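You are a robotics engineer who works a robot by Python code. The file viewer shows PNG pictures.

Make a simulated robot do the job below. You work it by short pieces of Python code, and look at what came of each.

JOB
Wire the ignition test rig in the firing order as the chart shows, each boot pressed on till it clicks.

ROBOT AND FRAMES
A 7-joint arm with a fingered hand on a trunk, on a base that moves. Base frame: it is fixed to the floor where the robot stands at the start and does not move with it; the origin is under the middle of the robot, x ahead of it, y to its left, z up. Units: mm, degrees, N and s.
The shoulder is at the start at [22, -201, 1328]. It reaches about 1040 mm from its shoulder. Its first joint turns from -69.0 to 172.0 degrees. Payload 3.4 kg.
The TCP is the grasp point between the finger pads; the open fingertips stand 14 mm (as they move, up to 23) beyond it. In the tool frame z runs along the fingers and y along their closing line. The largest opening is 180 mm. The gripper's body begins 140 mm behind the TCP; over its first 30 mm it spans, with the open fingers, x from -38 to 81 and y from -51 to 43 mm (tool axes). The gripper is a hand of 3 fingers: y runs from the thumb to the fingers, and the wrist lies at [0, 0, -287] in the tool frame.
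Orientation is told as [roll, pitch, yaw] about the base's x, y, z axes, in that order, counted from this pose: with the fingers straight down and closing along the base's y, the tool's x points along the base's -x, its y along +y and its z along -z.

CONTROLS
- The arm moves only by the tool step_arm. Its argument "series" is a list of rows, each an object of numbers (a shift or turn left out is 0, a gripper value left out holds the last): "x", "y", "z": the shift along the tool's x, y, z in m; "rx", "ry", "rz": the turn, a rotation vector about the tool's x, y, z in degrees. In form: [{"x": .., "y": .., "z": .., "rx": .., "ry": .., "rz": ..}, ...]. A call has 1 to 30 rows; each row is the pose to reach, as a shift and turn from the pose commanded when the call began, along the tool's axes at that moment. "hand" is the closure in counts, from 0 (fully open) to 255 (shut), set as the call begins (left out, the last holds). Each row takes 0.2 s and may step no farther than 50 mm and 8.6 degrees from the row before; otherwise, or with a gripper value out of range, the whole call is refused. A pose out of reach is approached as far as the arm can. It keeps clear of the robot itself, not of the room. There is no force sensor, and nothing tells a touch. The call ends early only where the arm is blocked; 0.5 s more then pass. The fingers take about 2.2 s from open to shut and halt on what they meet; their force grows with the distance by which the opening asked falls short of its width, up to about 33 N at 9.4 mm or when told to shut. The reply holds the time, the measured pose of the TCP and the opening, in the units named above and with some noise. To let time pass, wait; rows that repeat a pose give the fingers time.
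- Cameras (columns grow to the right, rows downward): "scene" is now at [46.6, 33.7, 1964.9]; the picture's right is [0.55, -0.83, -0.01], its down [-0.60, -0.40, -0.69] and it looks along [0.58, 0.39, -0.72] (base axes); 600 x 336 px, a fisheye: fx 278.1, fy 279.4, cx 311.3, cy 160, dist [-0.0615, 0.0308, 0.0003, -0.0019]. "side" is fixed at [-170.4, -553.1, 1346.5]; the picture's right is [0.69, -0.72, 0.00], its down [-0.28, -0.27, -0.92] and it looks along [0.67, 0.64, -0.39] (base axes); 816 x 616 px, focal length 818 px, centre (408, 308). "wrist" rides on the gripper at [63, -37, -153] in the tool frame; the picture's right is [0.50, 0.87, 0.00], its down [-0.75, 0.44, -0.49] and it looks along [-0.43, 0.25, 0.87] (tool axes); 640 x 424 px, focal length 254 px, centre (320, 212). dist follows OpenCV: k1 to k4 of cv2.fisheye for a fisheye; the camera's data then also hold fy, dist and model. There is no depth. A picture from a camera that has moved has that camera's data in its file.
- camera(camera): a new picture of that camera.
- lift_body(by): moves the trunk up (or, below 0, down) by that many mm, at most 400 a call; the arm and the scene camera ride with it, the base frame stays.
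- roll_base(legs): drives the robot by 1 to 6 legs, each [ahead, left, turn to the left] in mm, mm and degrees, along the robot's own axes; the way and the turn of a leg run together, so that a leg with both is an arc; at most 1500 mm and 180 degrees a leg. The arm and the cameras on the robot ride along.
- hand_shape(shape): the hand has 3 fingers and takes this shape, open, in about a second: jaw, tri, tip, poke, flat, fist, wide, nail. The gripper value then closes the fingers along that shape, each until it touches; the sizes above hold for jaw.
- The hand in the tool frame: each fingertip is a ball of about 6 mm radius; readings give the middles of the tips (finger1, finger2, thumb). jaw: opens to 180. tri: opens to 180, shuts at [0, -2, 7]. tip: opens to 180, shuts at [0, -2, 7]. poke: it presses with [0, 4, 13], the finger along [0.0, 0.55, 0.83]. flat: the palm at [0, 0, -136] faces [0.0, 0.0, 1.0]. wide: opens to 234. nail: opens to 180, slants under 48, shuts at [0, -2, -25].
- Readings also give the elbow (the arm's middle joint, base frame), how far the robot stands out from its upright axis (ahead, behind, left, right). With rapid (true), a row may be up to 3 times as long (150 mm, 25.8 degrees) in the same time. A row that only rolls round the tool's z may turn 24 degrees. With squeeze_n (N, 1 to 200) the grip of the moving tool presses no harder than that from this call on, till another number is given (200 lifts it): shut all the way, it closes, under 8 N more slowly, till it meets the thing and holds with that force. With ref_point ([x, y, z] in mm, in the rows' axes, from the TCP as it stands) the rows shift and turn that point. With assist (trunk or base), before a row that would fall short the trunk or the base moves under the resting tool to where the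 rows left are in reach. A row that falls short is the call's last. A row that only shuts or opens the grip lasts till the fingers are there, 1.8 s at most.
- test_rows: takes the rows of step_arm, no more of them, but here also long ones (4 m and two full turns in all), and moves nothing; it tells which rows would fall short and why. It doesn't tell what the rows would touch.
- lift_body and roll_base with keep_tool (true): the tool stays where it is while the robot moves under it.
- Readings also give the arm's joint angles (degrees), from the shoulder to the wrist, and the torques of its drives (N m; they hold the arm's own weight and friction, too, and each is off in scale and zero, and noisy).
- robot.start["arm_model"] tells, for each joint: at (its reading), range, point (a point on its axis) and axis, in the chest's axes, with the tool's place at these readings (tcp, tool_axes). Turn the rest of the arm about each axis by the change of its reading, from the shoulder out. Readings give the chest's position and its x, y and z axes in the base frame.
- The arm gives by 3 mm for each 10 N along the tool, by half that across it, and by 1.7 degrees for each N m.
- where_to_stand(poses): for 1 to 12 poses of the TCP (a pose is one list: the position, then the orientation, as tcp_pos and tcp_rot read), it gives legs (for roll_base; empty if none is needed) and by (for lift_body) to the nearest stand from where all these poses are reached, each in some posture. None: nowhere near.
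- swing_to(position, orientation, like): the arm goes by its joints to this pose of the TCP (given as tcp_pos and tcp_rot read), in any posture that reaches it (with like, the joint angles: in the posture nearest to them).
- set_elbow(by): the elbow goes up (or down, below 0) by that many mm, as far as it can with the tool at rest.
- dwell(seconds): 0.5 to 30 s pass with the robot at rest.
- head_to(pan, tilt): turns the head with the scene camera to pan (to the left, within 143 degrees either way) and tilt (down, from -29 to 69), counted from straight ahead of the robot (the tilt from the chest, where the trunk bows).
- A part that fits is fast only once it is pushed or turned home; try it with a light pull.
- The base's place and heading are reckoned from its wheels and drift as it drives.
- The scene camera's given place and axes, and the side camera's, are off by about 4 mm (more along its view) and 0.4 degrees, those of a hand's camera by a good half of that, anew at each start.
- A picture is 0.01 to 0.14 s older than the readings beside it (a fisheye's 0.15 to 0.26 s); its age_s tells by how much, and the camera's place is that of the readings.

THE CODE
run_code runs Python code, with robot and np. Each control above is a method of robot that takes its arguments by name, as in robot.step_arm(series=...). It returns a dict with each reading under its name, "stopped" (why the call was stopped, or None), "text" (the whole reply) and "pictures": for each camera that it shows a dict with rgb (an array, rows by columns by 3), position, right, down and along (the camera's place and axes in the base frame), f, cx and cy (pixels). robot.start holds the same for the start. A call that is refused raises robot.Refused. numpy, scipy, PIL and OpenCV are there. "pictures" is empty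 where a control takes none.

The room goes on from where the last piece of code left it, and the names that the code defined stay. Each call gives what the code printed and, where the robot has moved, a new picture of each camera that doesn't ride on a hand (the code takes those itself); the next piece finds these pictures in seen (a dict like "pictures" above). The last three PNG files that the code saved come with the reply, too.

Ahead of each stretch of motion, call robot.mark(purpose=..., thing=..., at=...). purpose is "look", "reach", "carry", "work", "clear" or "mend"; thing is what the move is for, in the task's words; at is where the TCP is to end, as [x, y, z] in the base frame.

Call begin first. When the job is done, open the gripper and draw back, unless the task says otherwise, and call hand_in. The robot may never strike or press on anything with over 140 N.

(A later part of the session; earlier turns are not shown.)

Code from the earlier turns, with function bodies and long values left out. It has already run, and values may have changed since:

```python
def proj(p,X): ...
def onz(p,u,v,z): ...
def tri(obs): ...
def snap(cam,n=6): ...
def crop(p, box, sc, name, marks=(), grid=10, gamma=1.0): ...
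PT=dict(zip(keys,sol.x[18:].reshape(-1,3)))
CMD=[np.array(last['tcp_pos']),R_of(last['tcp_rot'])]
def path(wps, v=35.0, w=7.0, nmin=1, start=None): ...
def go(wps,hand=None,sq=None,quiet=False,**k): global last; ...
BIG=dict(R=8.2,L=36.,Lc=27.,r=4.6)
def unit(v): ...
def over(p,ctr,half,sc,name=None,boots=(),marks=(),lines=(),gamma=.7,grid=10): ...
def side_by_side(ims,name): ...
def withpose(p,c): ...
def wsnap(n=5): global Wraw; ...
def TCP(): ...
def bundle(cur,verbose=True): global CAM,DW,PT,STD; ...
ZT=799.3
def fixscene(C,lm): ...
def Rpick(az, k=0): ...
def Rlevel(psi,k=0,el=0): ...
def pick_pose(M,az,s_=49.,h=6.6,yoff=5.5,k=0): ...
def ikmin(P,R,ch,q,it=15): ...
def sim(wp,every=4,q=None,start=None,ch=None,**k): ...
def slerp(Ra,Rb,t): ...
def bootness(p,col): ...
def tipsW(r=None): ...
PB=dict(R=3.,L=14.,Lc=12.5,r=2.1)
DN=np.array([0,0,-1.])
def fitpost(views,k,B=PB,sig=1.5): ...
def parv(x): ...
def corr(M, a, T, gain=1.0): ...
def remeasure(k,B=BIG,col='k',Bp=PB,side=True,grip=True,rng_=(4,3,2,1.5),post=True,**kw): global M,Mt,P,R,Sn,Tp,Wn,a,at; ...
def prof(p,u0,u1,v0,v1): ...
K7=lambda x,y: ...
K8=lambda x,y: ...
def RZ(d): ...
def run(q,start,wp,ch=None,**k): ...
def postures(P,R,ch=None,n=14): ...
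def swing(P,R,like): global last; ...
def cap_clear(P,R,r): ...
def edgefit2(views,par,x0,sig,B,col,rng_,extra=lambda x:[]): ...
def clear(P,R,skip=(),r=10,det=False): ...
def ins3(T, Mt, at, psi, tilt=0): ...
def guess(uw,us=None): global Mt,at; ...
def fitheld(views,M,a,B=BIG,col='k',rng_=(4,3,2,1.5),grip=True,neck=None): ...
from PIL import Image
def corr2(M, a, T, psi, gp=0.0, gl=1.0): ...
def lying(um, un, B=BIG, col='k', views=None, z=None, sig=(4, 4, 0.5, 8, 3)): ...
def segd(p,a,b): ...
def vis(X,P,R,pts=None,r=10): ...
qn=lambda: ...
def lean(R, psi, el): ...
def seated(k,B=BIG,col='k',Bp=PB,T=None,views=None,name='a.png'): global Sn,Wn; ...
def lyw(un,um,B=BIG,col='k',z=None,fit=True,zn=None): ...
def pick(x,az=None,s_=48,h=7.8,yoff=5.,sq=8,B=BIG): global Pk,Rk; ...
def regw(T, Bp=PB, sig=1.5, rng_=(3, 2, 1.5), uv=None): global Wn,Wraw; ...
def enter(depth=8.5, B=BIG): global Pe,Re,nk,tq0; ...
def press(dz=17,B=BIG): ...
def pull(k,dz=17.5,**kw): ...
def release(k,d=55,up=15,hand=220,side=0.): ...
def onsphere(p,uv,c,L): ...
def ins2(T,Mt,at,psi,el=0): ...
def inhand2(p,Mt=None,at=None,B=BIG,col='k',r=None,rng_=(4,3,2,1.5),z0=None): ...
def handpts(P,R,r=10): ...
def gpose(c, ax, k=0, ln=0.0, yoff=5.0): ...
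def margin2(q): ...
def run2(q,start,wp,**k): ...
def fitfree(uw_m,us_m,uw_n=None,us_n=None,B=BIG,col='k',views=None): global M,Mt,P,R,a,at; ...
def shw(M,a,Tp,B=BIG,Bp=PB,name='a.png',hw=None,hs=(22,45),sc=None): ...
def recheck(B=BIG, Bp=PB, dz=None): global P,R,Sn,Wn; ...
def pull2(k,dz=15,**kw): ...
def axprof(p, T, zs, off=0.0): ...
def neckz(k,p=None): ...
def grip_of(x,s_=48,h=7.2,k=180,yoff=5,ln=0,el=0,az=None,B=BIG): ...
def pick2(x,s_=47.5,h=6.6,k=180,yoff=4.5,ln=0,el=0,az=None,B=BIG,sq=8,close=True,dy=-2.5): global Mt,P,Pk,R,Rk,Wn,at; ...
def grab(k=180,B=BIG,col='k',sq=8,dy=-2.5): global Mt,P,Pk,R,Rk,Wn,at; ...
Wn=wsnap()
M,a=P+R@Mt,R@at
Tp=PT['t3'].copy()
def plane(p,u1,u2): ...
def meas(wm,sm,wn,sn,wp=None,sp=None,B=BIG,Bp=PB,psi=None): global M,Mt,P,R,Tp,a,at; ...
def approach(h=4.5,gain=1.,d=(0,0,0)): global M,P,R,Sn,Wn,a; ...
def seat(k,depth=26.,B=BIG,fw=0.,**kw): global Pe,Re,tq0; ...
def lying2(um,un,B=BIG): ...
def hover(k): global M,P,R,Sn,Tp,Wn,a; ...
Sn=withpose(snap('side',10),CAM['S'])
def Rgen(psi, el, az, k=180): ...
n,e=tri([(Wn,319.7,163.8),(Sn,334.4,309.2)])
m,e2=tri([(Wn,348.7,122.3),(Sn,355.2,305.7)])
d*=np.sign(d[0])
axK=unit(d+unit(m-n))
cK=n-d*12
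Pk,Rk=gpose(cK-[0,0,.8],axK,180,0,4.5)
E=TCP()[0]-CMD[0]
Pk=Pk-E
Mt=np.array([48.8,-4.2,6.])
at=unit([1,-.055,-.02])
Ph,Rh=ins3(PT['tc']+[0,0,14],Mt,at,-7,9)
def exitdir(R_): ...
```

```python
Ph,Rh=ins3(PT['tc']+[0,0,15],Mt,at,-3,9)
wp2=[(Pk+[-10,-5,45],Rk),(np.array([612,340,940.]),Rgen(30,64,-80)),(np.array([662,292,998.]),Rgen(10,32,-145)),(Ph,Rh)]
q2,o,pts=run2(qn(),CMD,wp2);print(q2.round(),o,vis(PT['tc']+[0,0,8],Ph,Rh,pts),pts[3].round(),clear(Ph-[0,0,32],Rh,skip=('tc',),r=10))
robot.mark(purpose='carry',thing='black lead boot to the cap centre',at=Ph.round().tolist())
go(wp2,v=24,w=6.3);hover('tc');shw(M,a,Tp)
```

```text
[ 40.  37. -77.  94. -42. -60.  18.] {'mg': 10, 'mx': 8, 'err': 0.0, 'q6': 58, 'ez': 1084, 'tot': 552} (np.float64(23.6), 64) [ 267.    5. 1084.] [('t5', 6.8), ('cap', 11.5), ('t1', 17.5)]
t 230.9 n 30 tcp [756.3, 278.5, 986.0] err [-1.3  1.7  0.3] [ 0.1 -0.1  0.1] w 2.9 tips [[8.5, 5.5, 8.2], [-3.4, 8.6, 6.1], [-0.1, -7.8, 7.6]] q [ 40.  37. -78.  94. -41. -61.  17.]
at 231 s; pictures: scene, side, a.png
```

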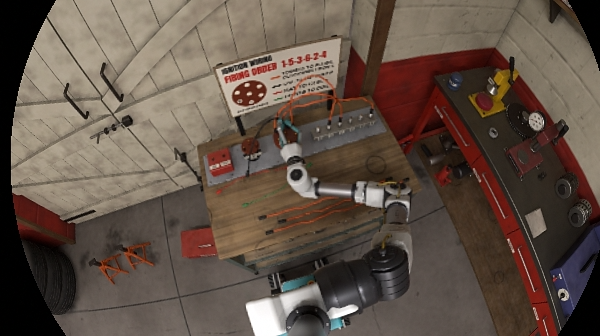

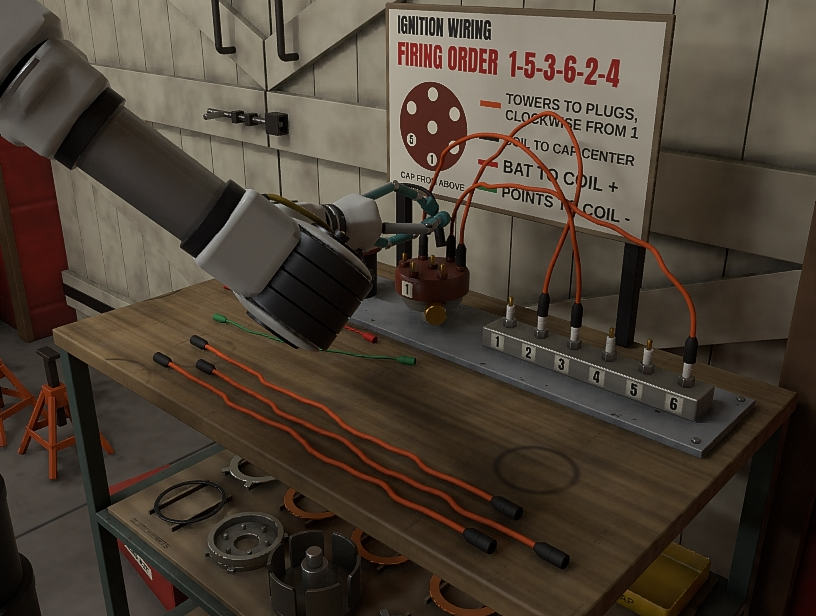

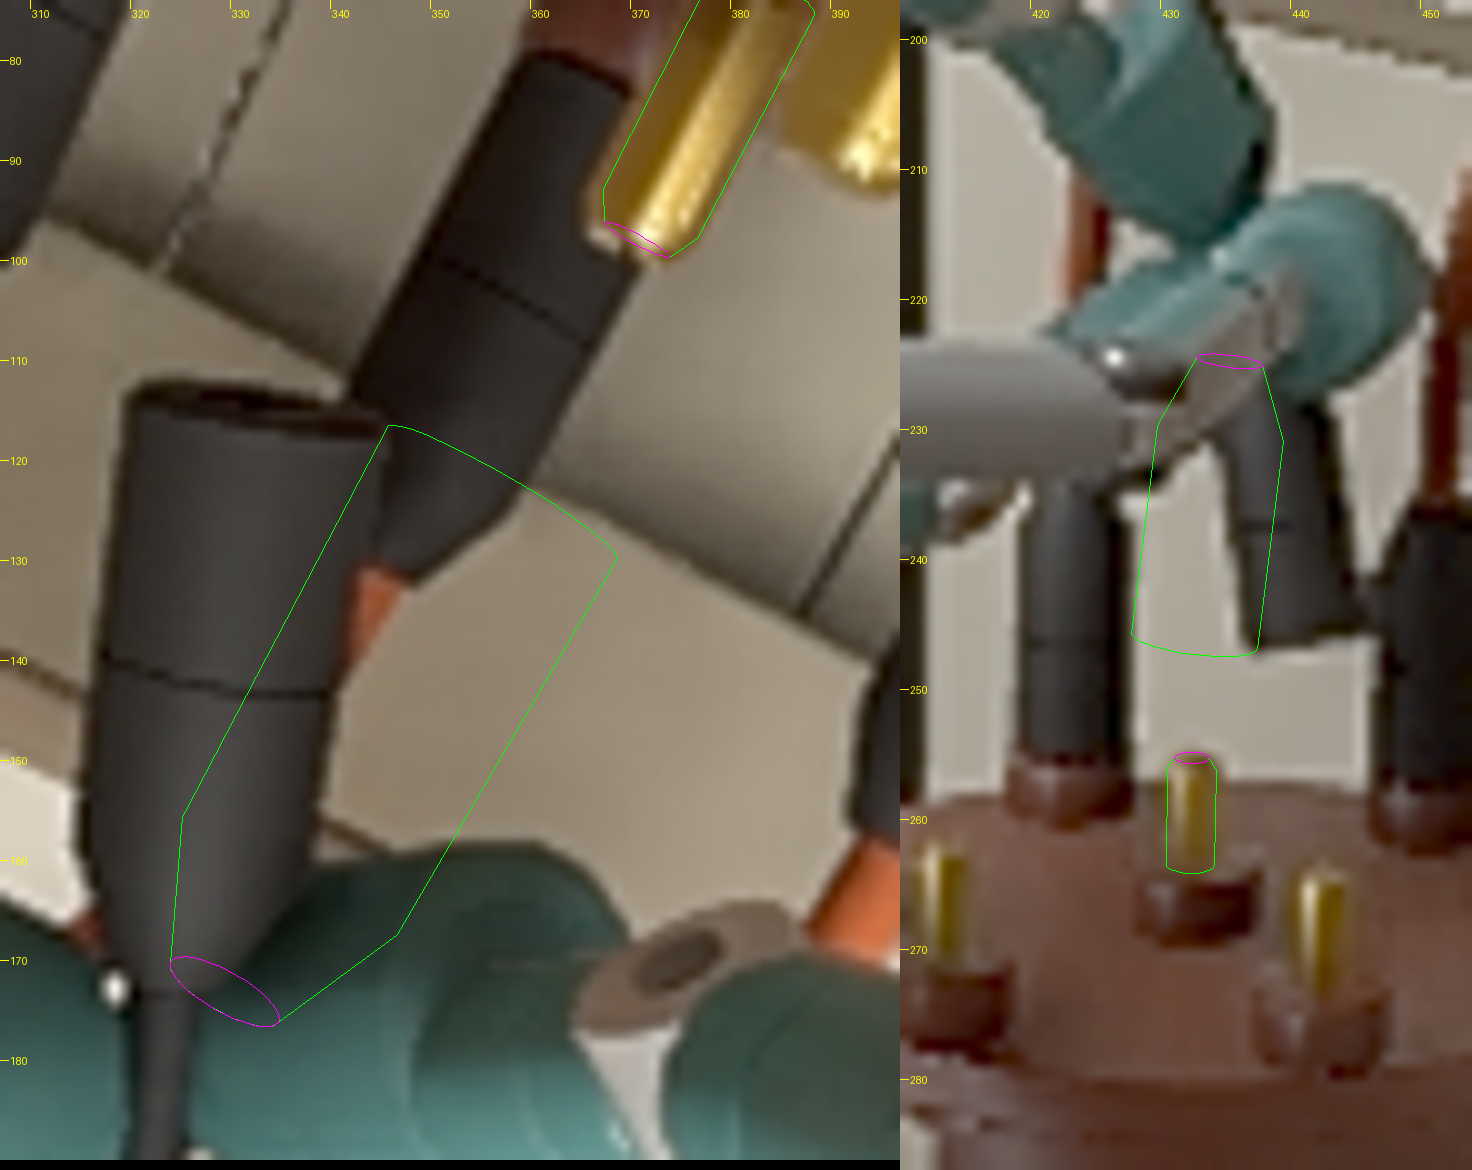

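```python
meas((332.6,114.7),(441.2,246.2),(323.3,173.3),(438.8,232),(369.8,98.4),(432.4,255.3))
for g in (.5,.75,1):
    Pp,Rp=corr(M,a,Tp+[0,0,-17],g);q2,o,pts=run2(qn(),CMD,[(Pp,Rp)]);print(g,clear(Pp,Rp,skip=('tc',),r=10),vis(Tp,Pp+[0,0,20],Rp,pts),q2.round())
Cn=snap('scene',6);crop(Cn,[200,90,330,220],9,'c.png',gamma=.7,grid=10)
```

```text
mouth-post [  4.5 -14.5  17.2] post [756.  274.9 921.8] res [array([0. , 0.5]), array([0.1, 0.2])] [array([ 0. , -0.2]), array([-0. , -0.1])] 
lean along/left [ -3.  -17.7] tool mouth [ 44.9 -18.6  10.3] neck [12.4 -5.9  7.7]
0.5 [('t5', 2.9), ('cap', 16.5), ('t3', 19.3)] (np.float64(16.4), 81) [ 37.  35. -77.  88. -49. -58.  32.]
0.75 [('t5', 5.3), ('cap', 18.5), ('t4', 19.7)] (np.float64(11.3), 83) [ 36.  36. -76.  88. -51. -57.  38.]
1 [('t5', 7.8), ('t4', 16.4), ('cap', 20.4)] (np.float64(6.4), 85) [ 35.  36. -75.  87. -53. -56.  43.]
at 231 s; pictures: a.png, c.png
```

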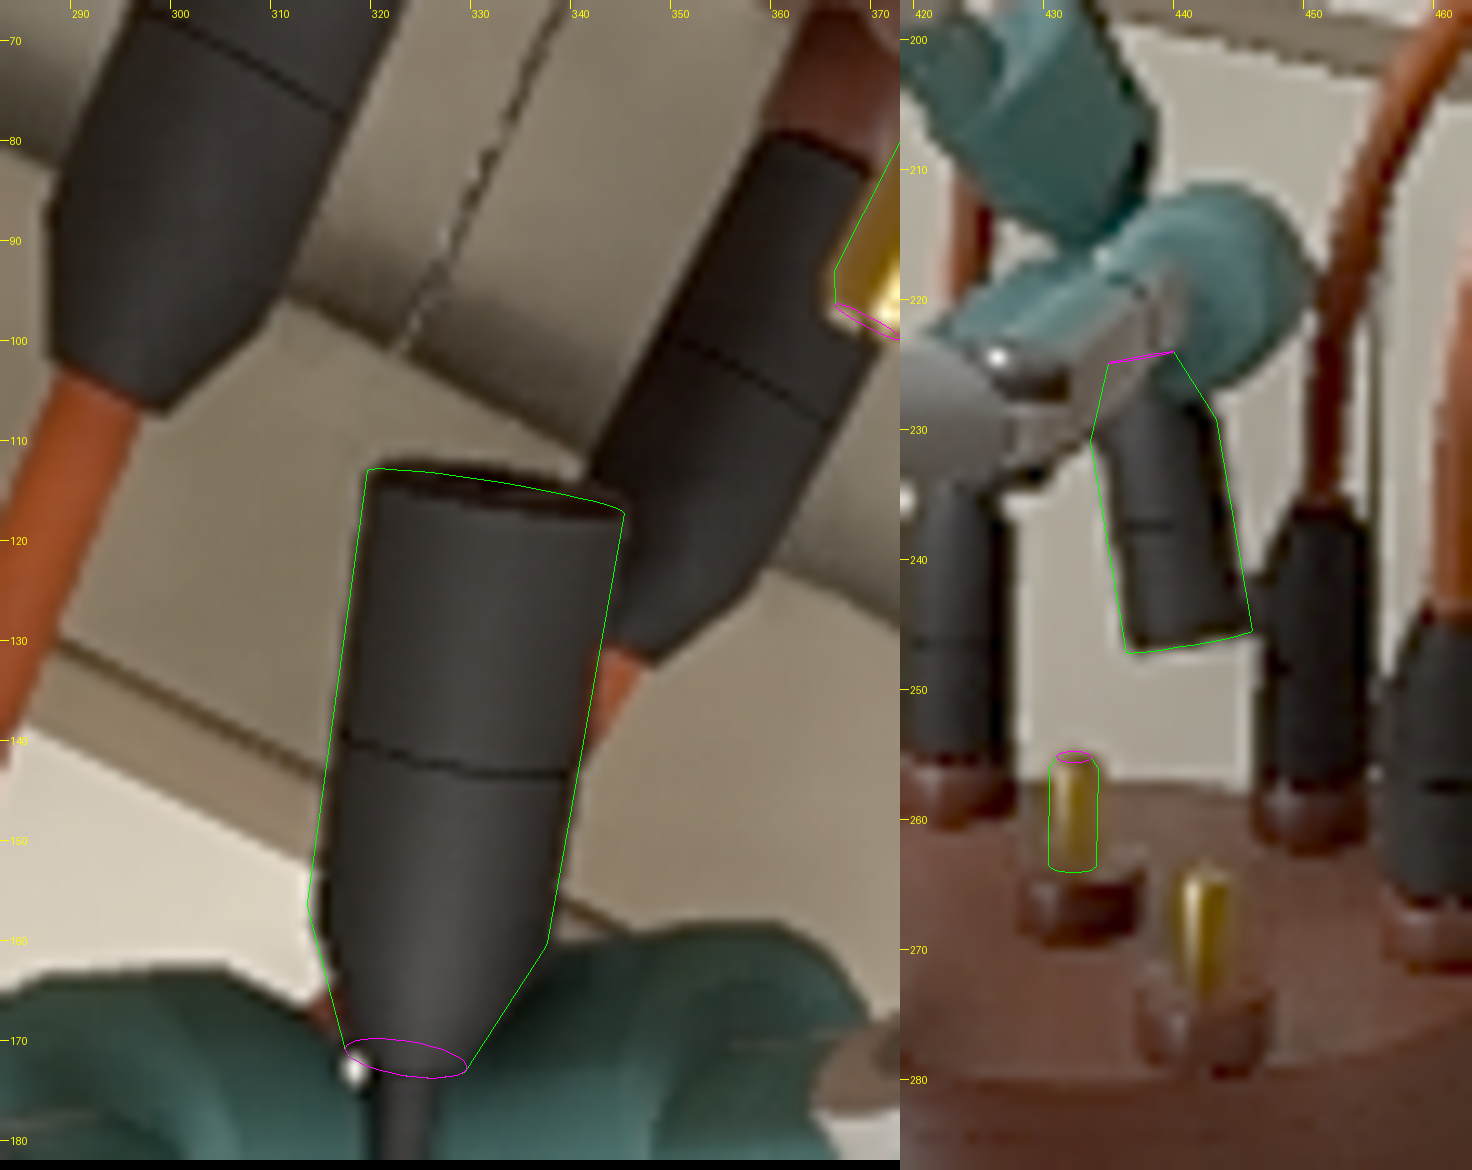

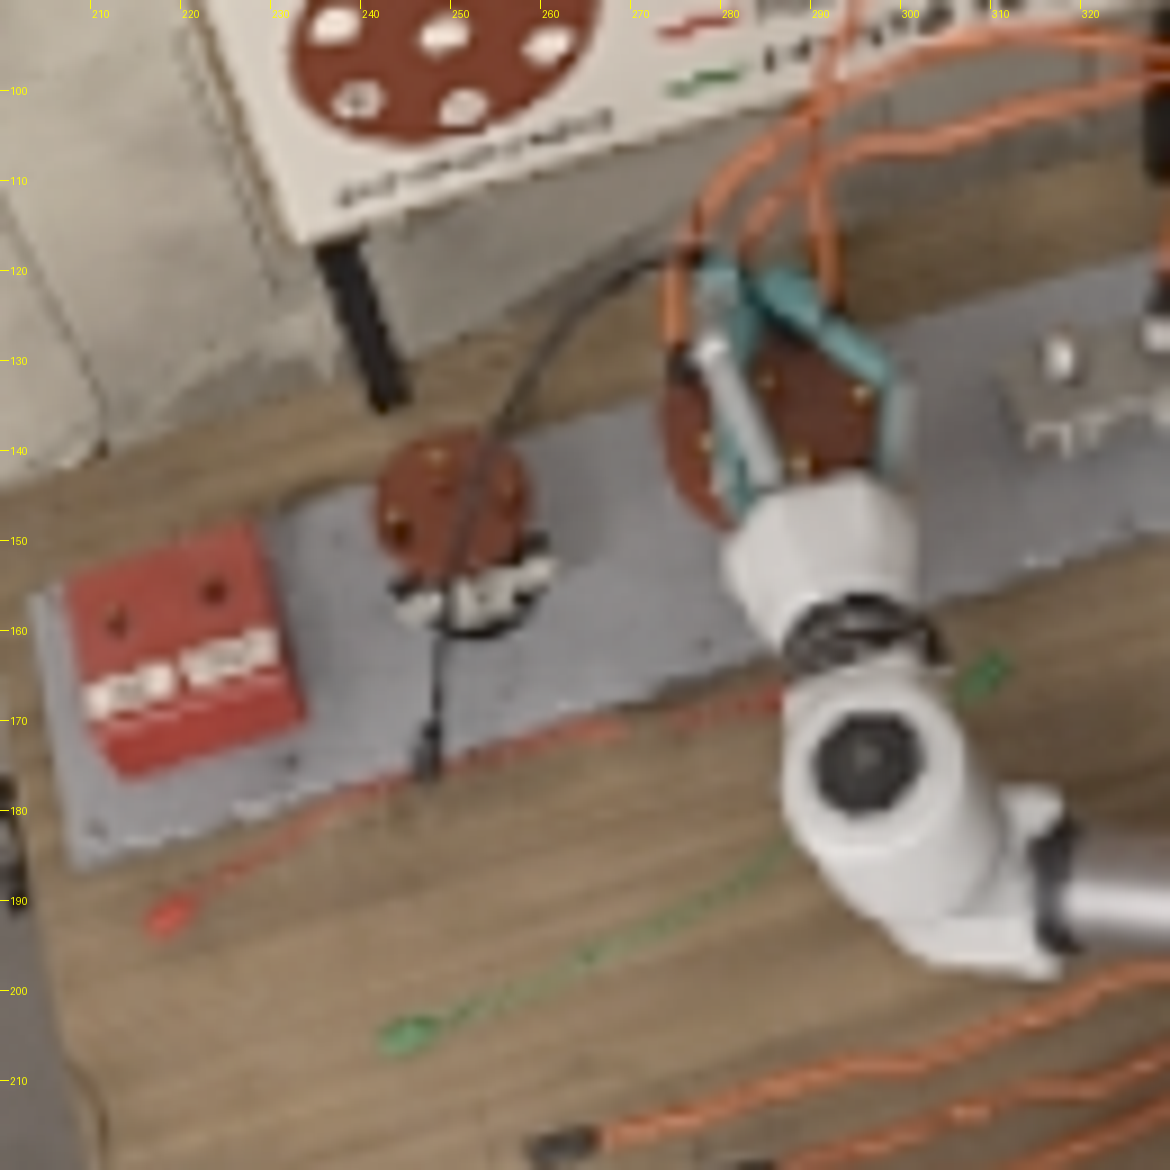

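```python
approach(h=5,gain=.92,d=(0,.7,0));shw(M,a,Tp)
```

```text
t 232.4 n 4 tcp [751.0, 279.3, 975.7] err [ 1.   1.1 -0.2] [-0.   0.2 -0. ] w 2.9 tips [[8.6, 4.1, 8.2], [-3.4, 8.6, 6.1], [-0.1, -7.8, 7.6]] q [ 36.  37. -75.  92. -49. -58.  37.]
at 232 s; pictures: scene, side, a.png
```

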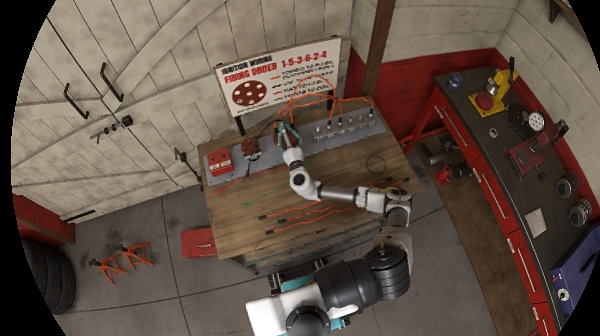

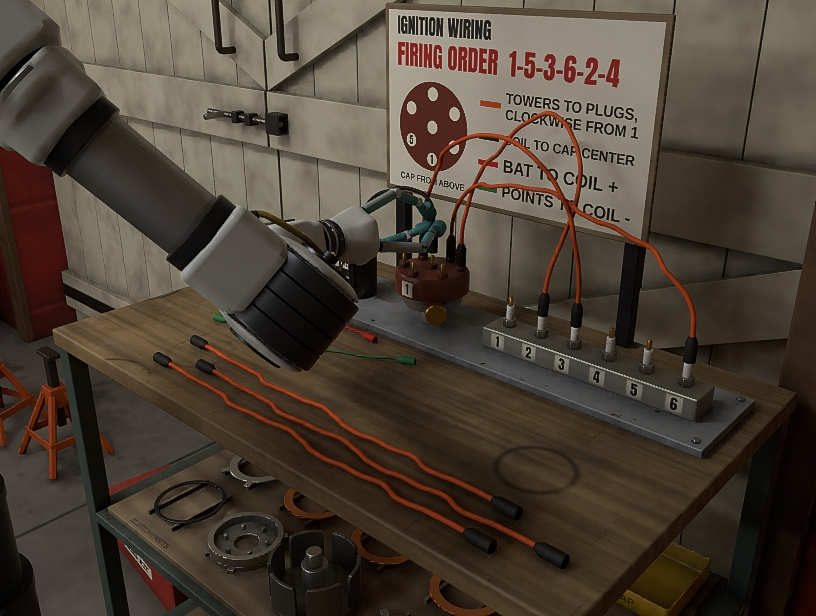

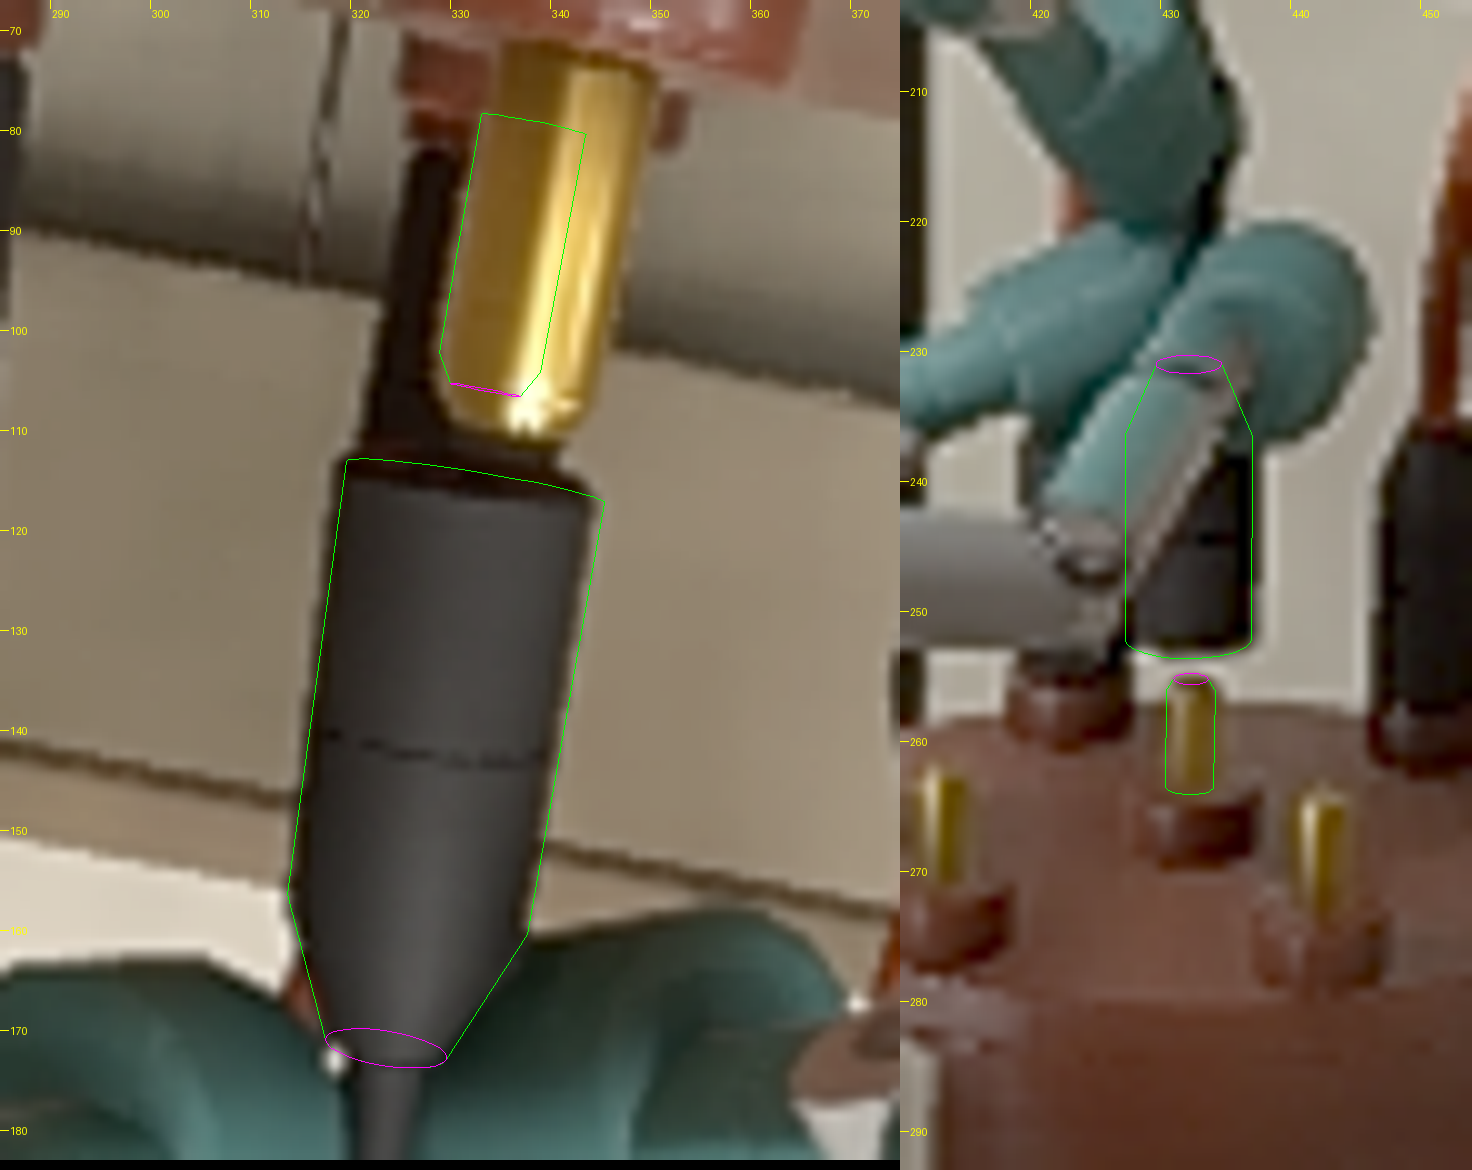

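```python
T1=PT['t1']+(Tp-PT['tc']);print(proj(Wn,T1),proj(Wn,PT['t6']+(Tp-PT['tc'])+[0,0,-14]),proj(Wn,Tp))
im=over(Wn,(336,95),(30,30),16,boots=[(T1+DN*14,DN,PB),(Tp+DN*14,DN,PB),(PT['t6']+(Tp-PT['tc'])+[0,0,-14],DN,BIG)],gamma=.6,grid=5)
side_by_side([im,over(Wn,(336,95),(20,30),16,gamma=.6,grid=5)],'a.png')
```

```text
[336.1 110.1] [335.8  83.2] [333.5 106. ]
at 232 s; pictures: a.png
```

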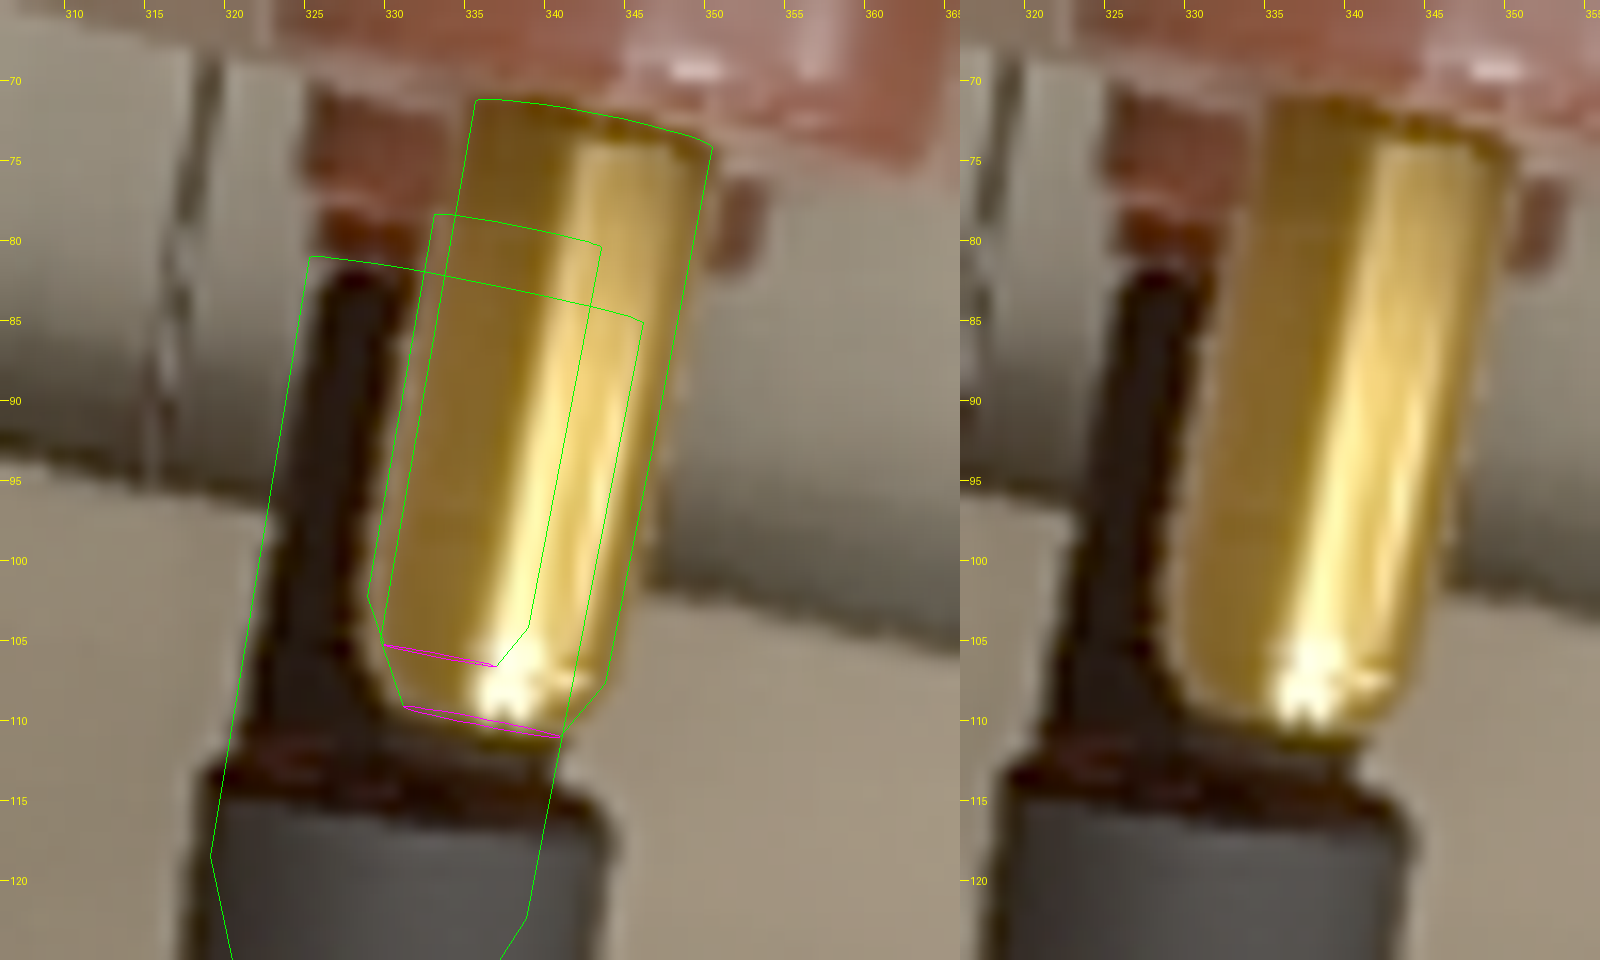

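```python
meas((331.4,115),(432.8,252),(323.2,173.3),(433.1,239),(333.6,106.2),(432.4,255.3))
print(clear(CMD[0]-[0,0,22],CMD[1],skip=('tc',)))
seat('the cap centre',depth=25.)
```

```text
mouth-post [ 0.8 -0.2  5.2] post [756.  274.9 921.8] res [array([0.1, 0.2]), array([0. , 0.1])] [array([-0.1, -0.2]), array([-0. , -0.1])] 
lean along/left [-3.6 -2.8] tool mouth [ 44.5 -19.1  11.1] neck [12.2 -5.7 10.4]
[('t5', 6.7), ('t4', 17.6), ('cap', 19.9)]
t 234.6 n 9 tcp [747.1, 277.1, 954.0] err [0.2 0.3 8.3] [ 0.2 -0.7 -0.1] w 3.0 tips [[8.1, 4.6, 7.5], [-3.4, 8.6, 6.1], [-0.1, -7.8, 7.6]] q [ 35.  36. -75.  87. -54. -56.  42.]
mouth by hand - post [ -0.7  -3.8 -16.1] actual-cmd [ 0.6 -2.9  8.9] dtorq [-10.9   0.3  -6.5  -4.3   3.    1.8   0. ]
at 235 s; pictures: scene, side, a.png
```

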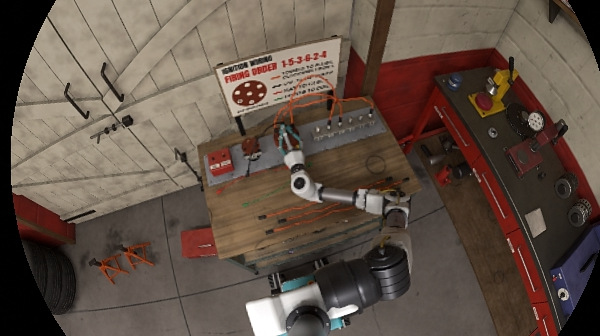

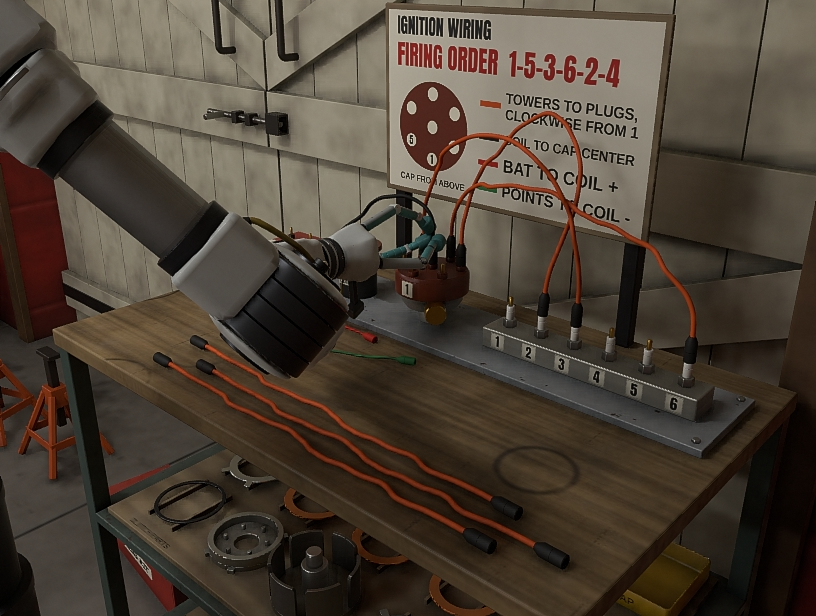

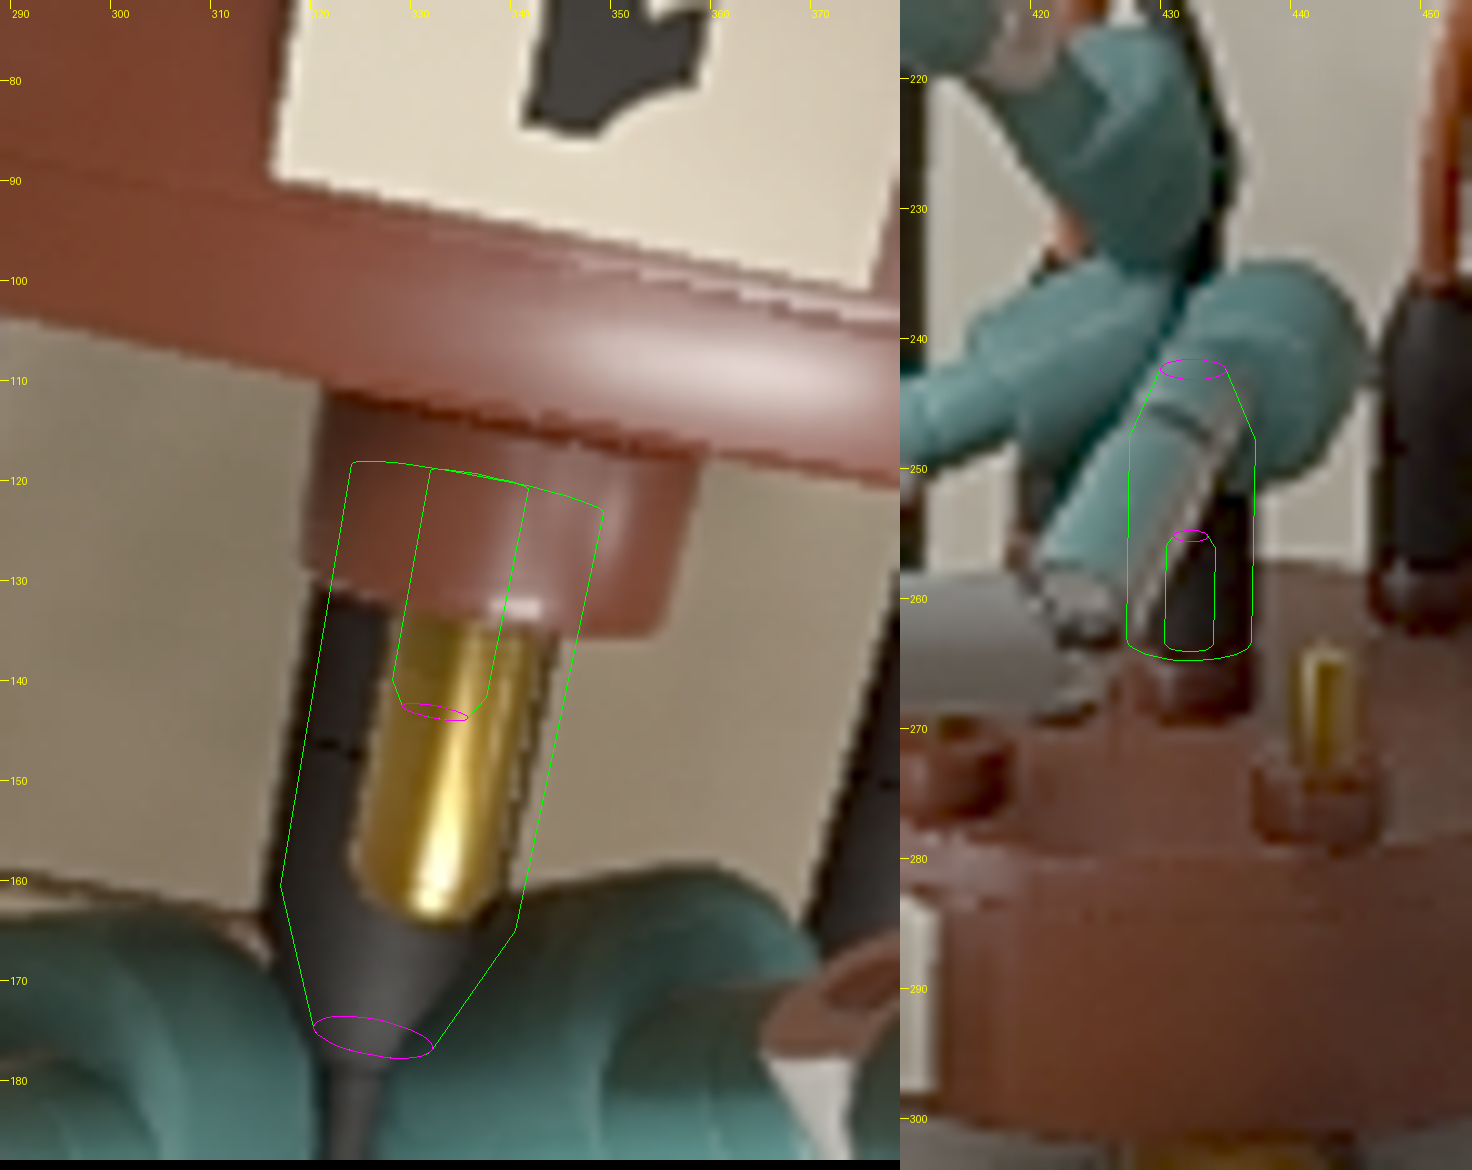

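```python
pull2('the cap centre',16.5)
```

```text
t 235.8 n 4 tcp [747.4, 275.9, 959.2] err [ 0.5 -0.9 -3. ] [0.3 0.3 0.1] w 3.0 tips [[9.4, 4.6, 8.5], [-3.4, 8.6, 6.1], [-0.1, -7.8, 7.6]] q [ 35.  36. -75.  90. -51. -57.  39.]
mouth by hand - post [ -2.5  -3.  -10.9] actual-cmd [-0.3 -1.9 -2.3] dtorq [ 0.8 -0.   1.5  1.8 -0.7 -0.5 -0. ]
at 236 s; pictures: scene, side, a.png
```

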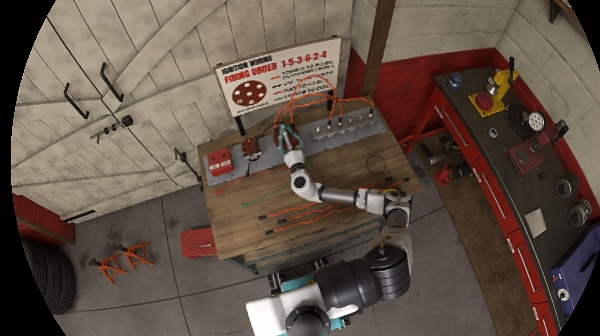

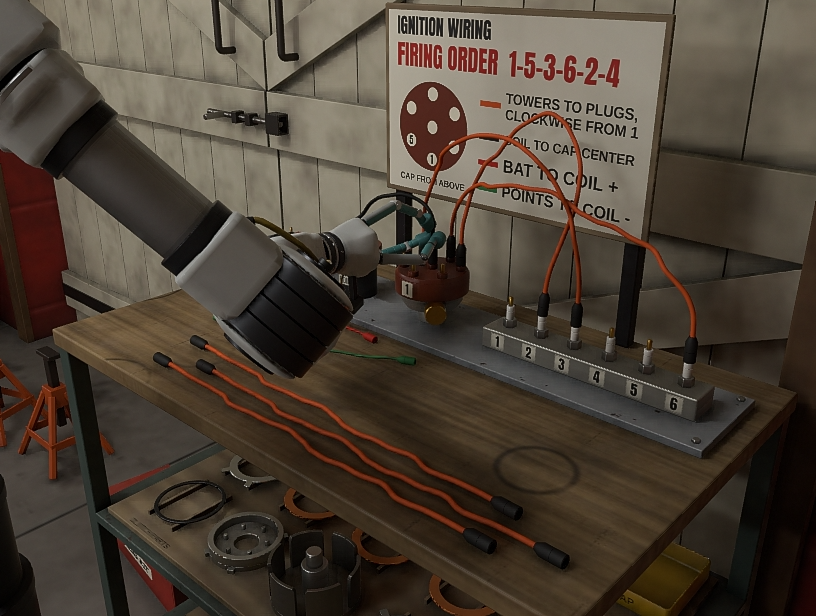

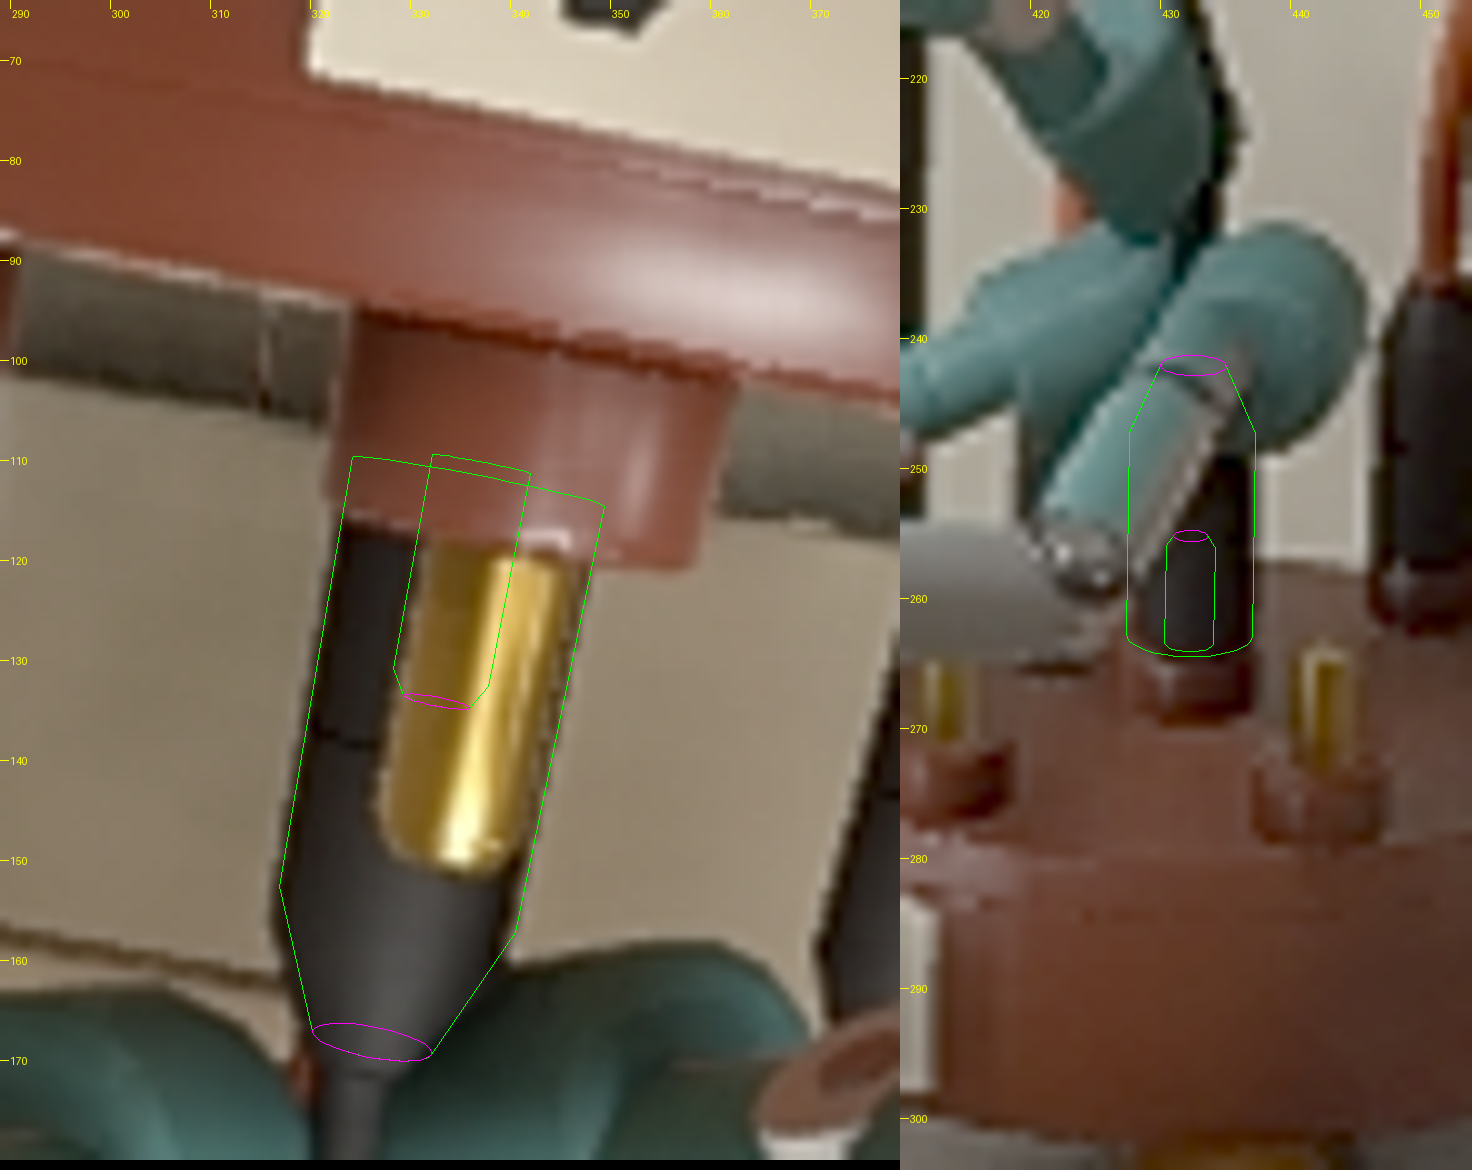

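```python
print(clear(CMD[0],CMD[1],skip=('tc',),r=17))
release('tc',d=65,up=22,hand=224)
Sn=withpose(snap('side',10),CAM['S'])
Cn=snap('scene',8);crop(Cn,[205,105,315,205],11,'c.png',gamma=.7,grid=10)
side_by_side([over(Sn,PT['tc']+[0,0,3],(45,36),14,gamma=.5,marks=[PT['tc']])],'a.png')
Wn=wsnap();Image.fromarray(Wn['rgb']).resize((1280,848)).save('w.png')
```

```text
[('t5', 11.2), ('t4', 23.3), ('t3', 24.3)]
t 237.2 n 3 tcp [747.8, 277.0, 960.7] err [ 0.9  0.2 -0. ] [0.1 0.1 0. ] w 21.6 tips [[15.7, 8.9, 7.2], [-15.5, 9.2, 7.3], [-0.2, -18.2, 7.9]] q [ 35.  36. -75.  90. -52. -57.  39.]
t 238.5 n 4 tcp [682.2, 275.5, 988.8] err [ 0.  -2.6 -0.8] [0.2 0.2 0. ] w 20.5 tips [[15.7, 8.9, 7.2], [-14.6, 7.9, 8.0], [-0.2, -18.2, 7.9]] q [ 31.  41. -75. 104. -51. -64.  34.]
at 239 s; pictures: scene, side, c.png, a.png, w.png
```

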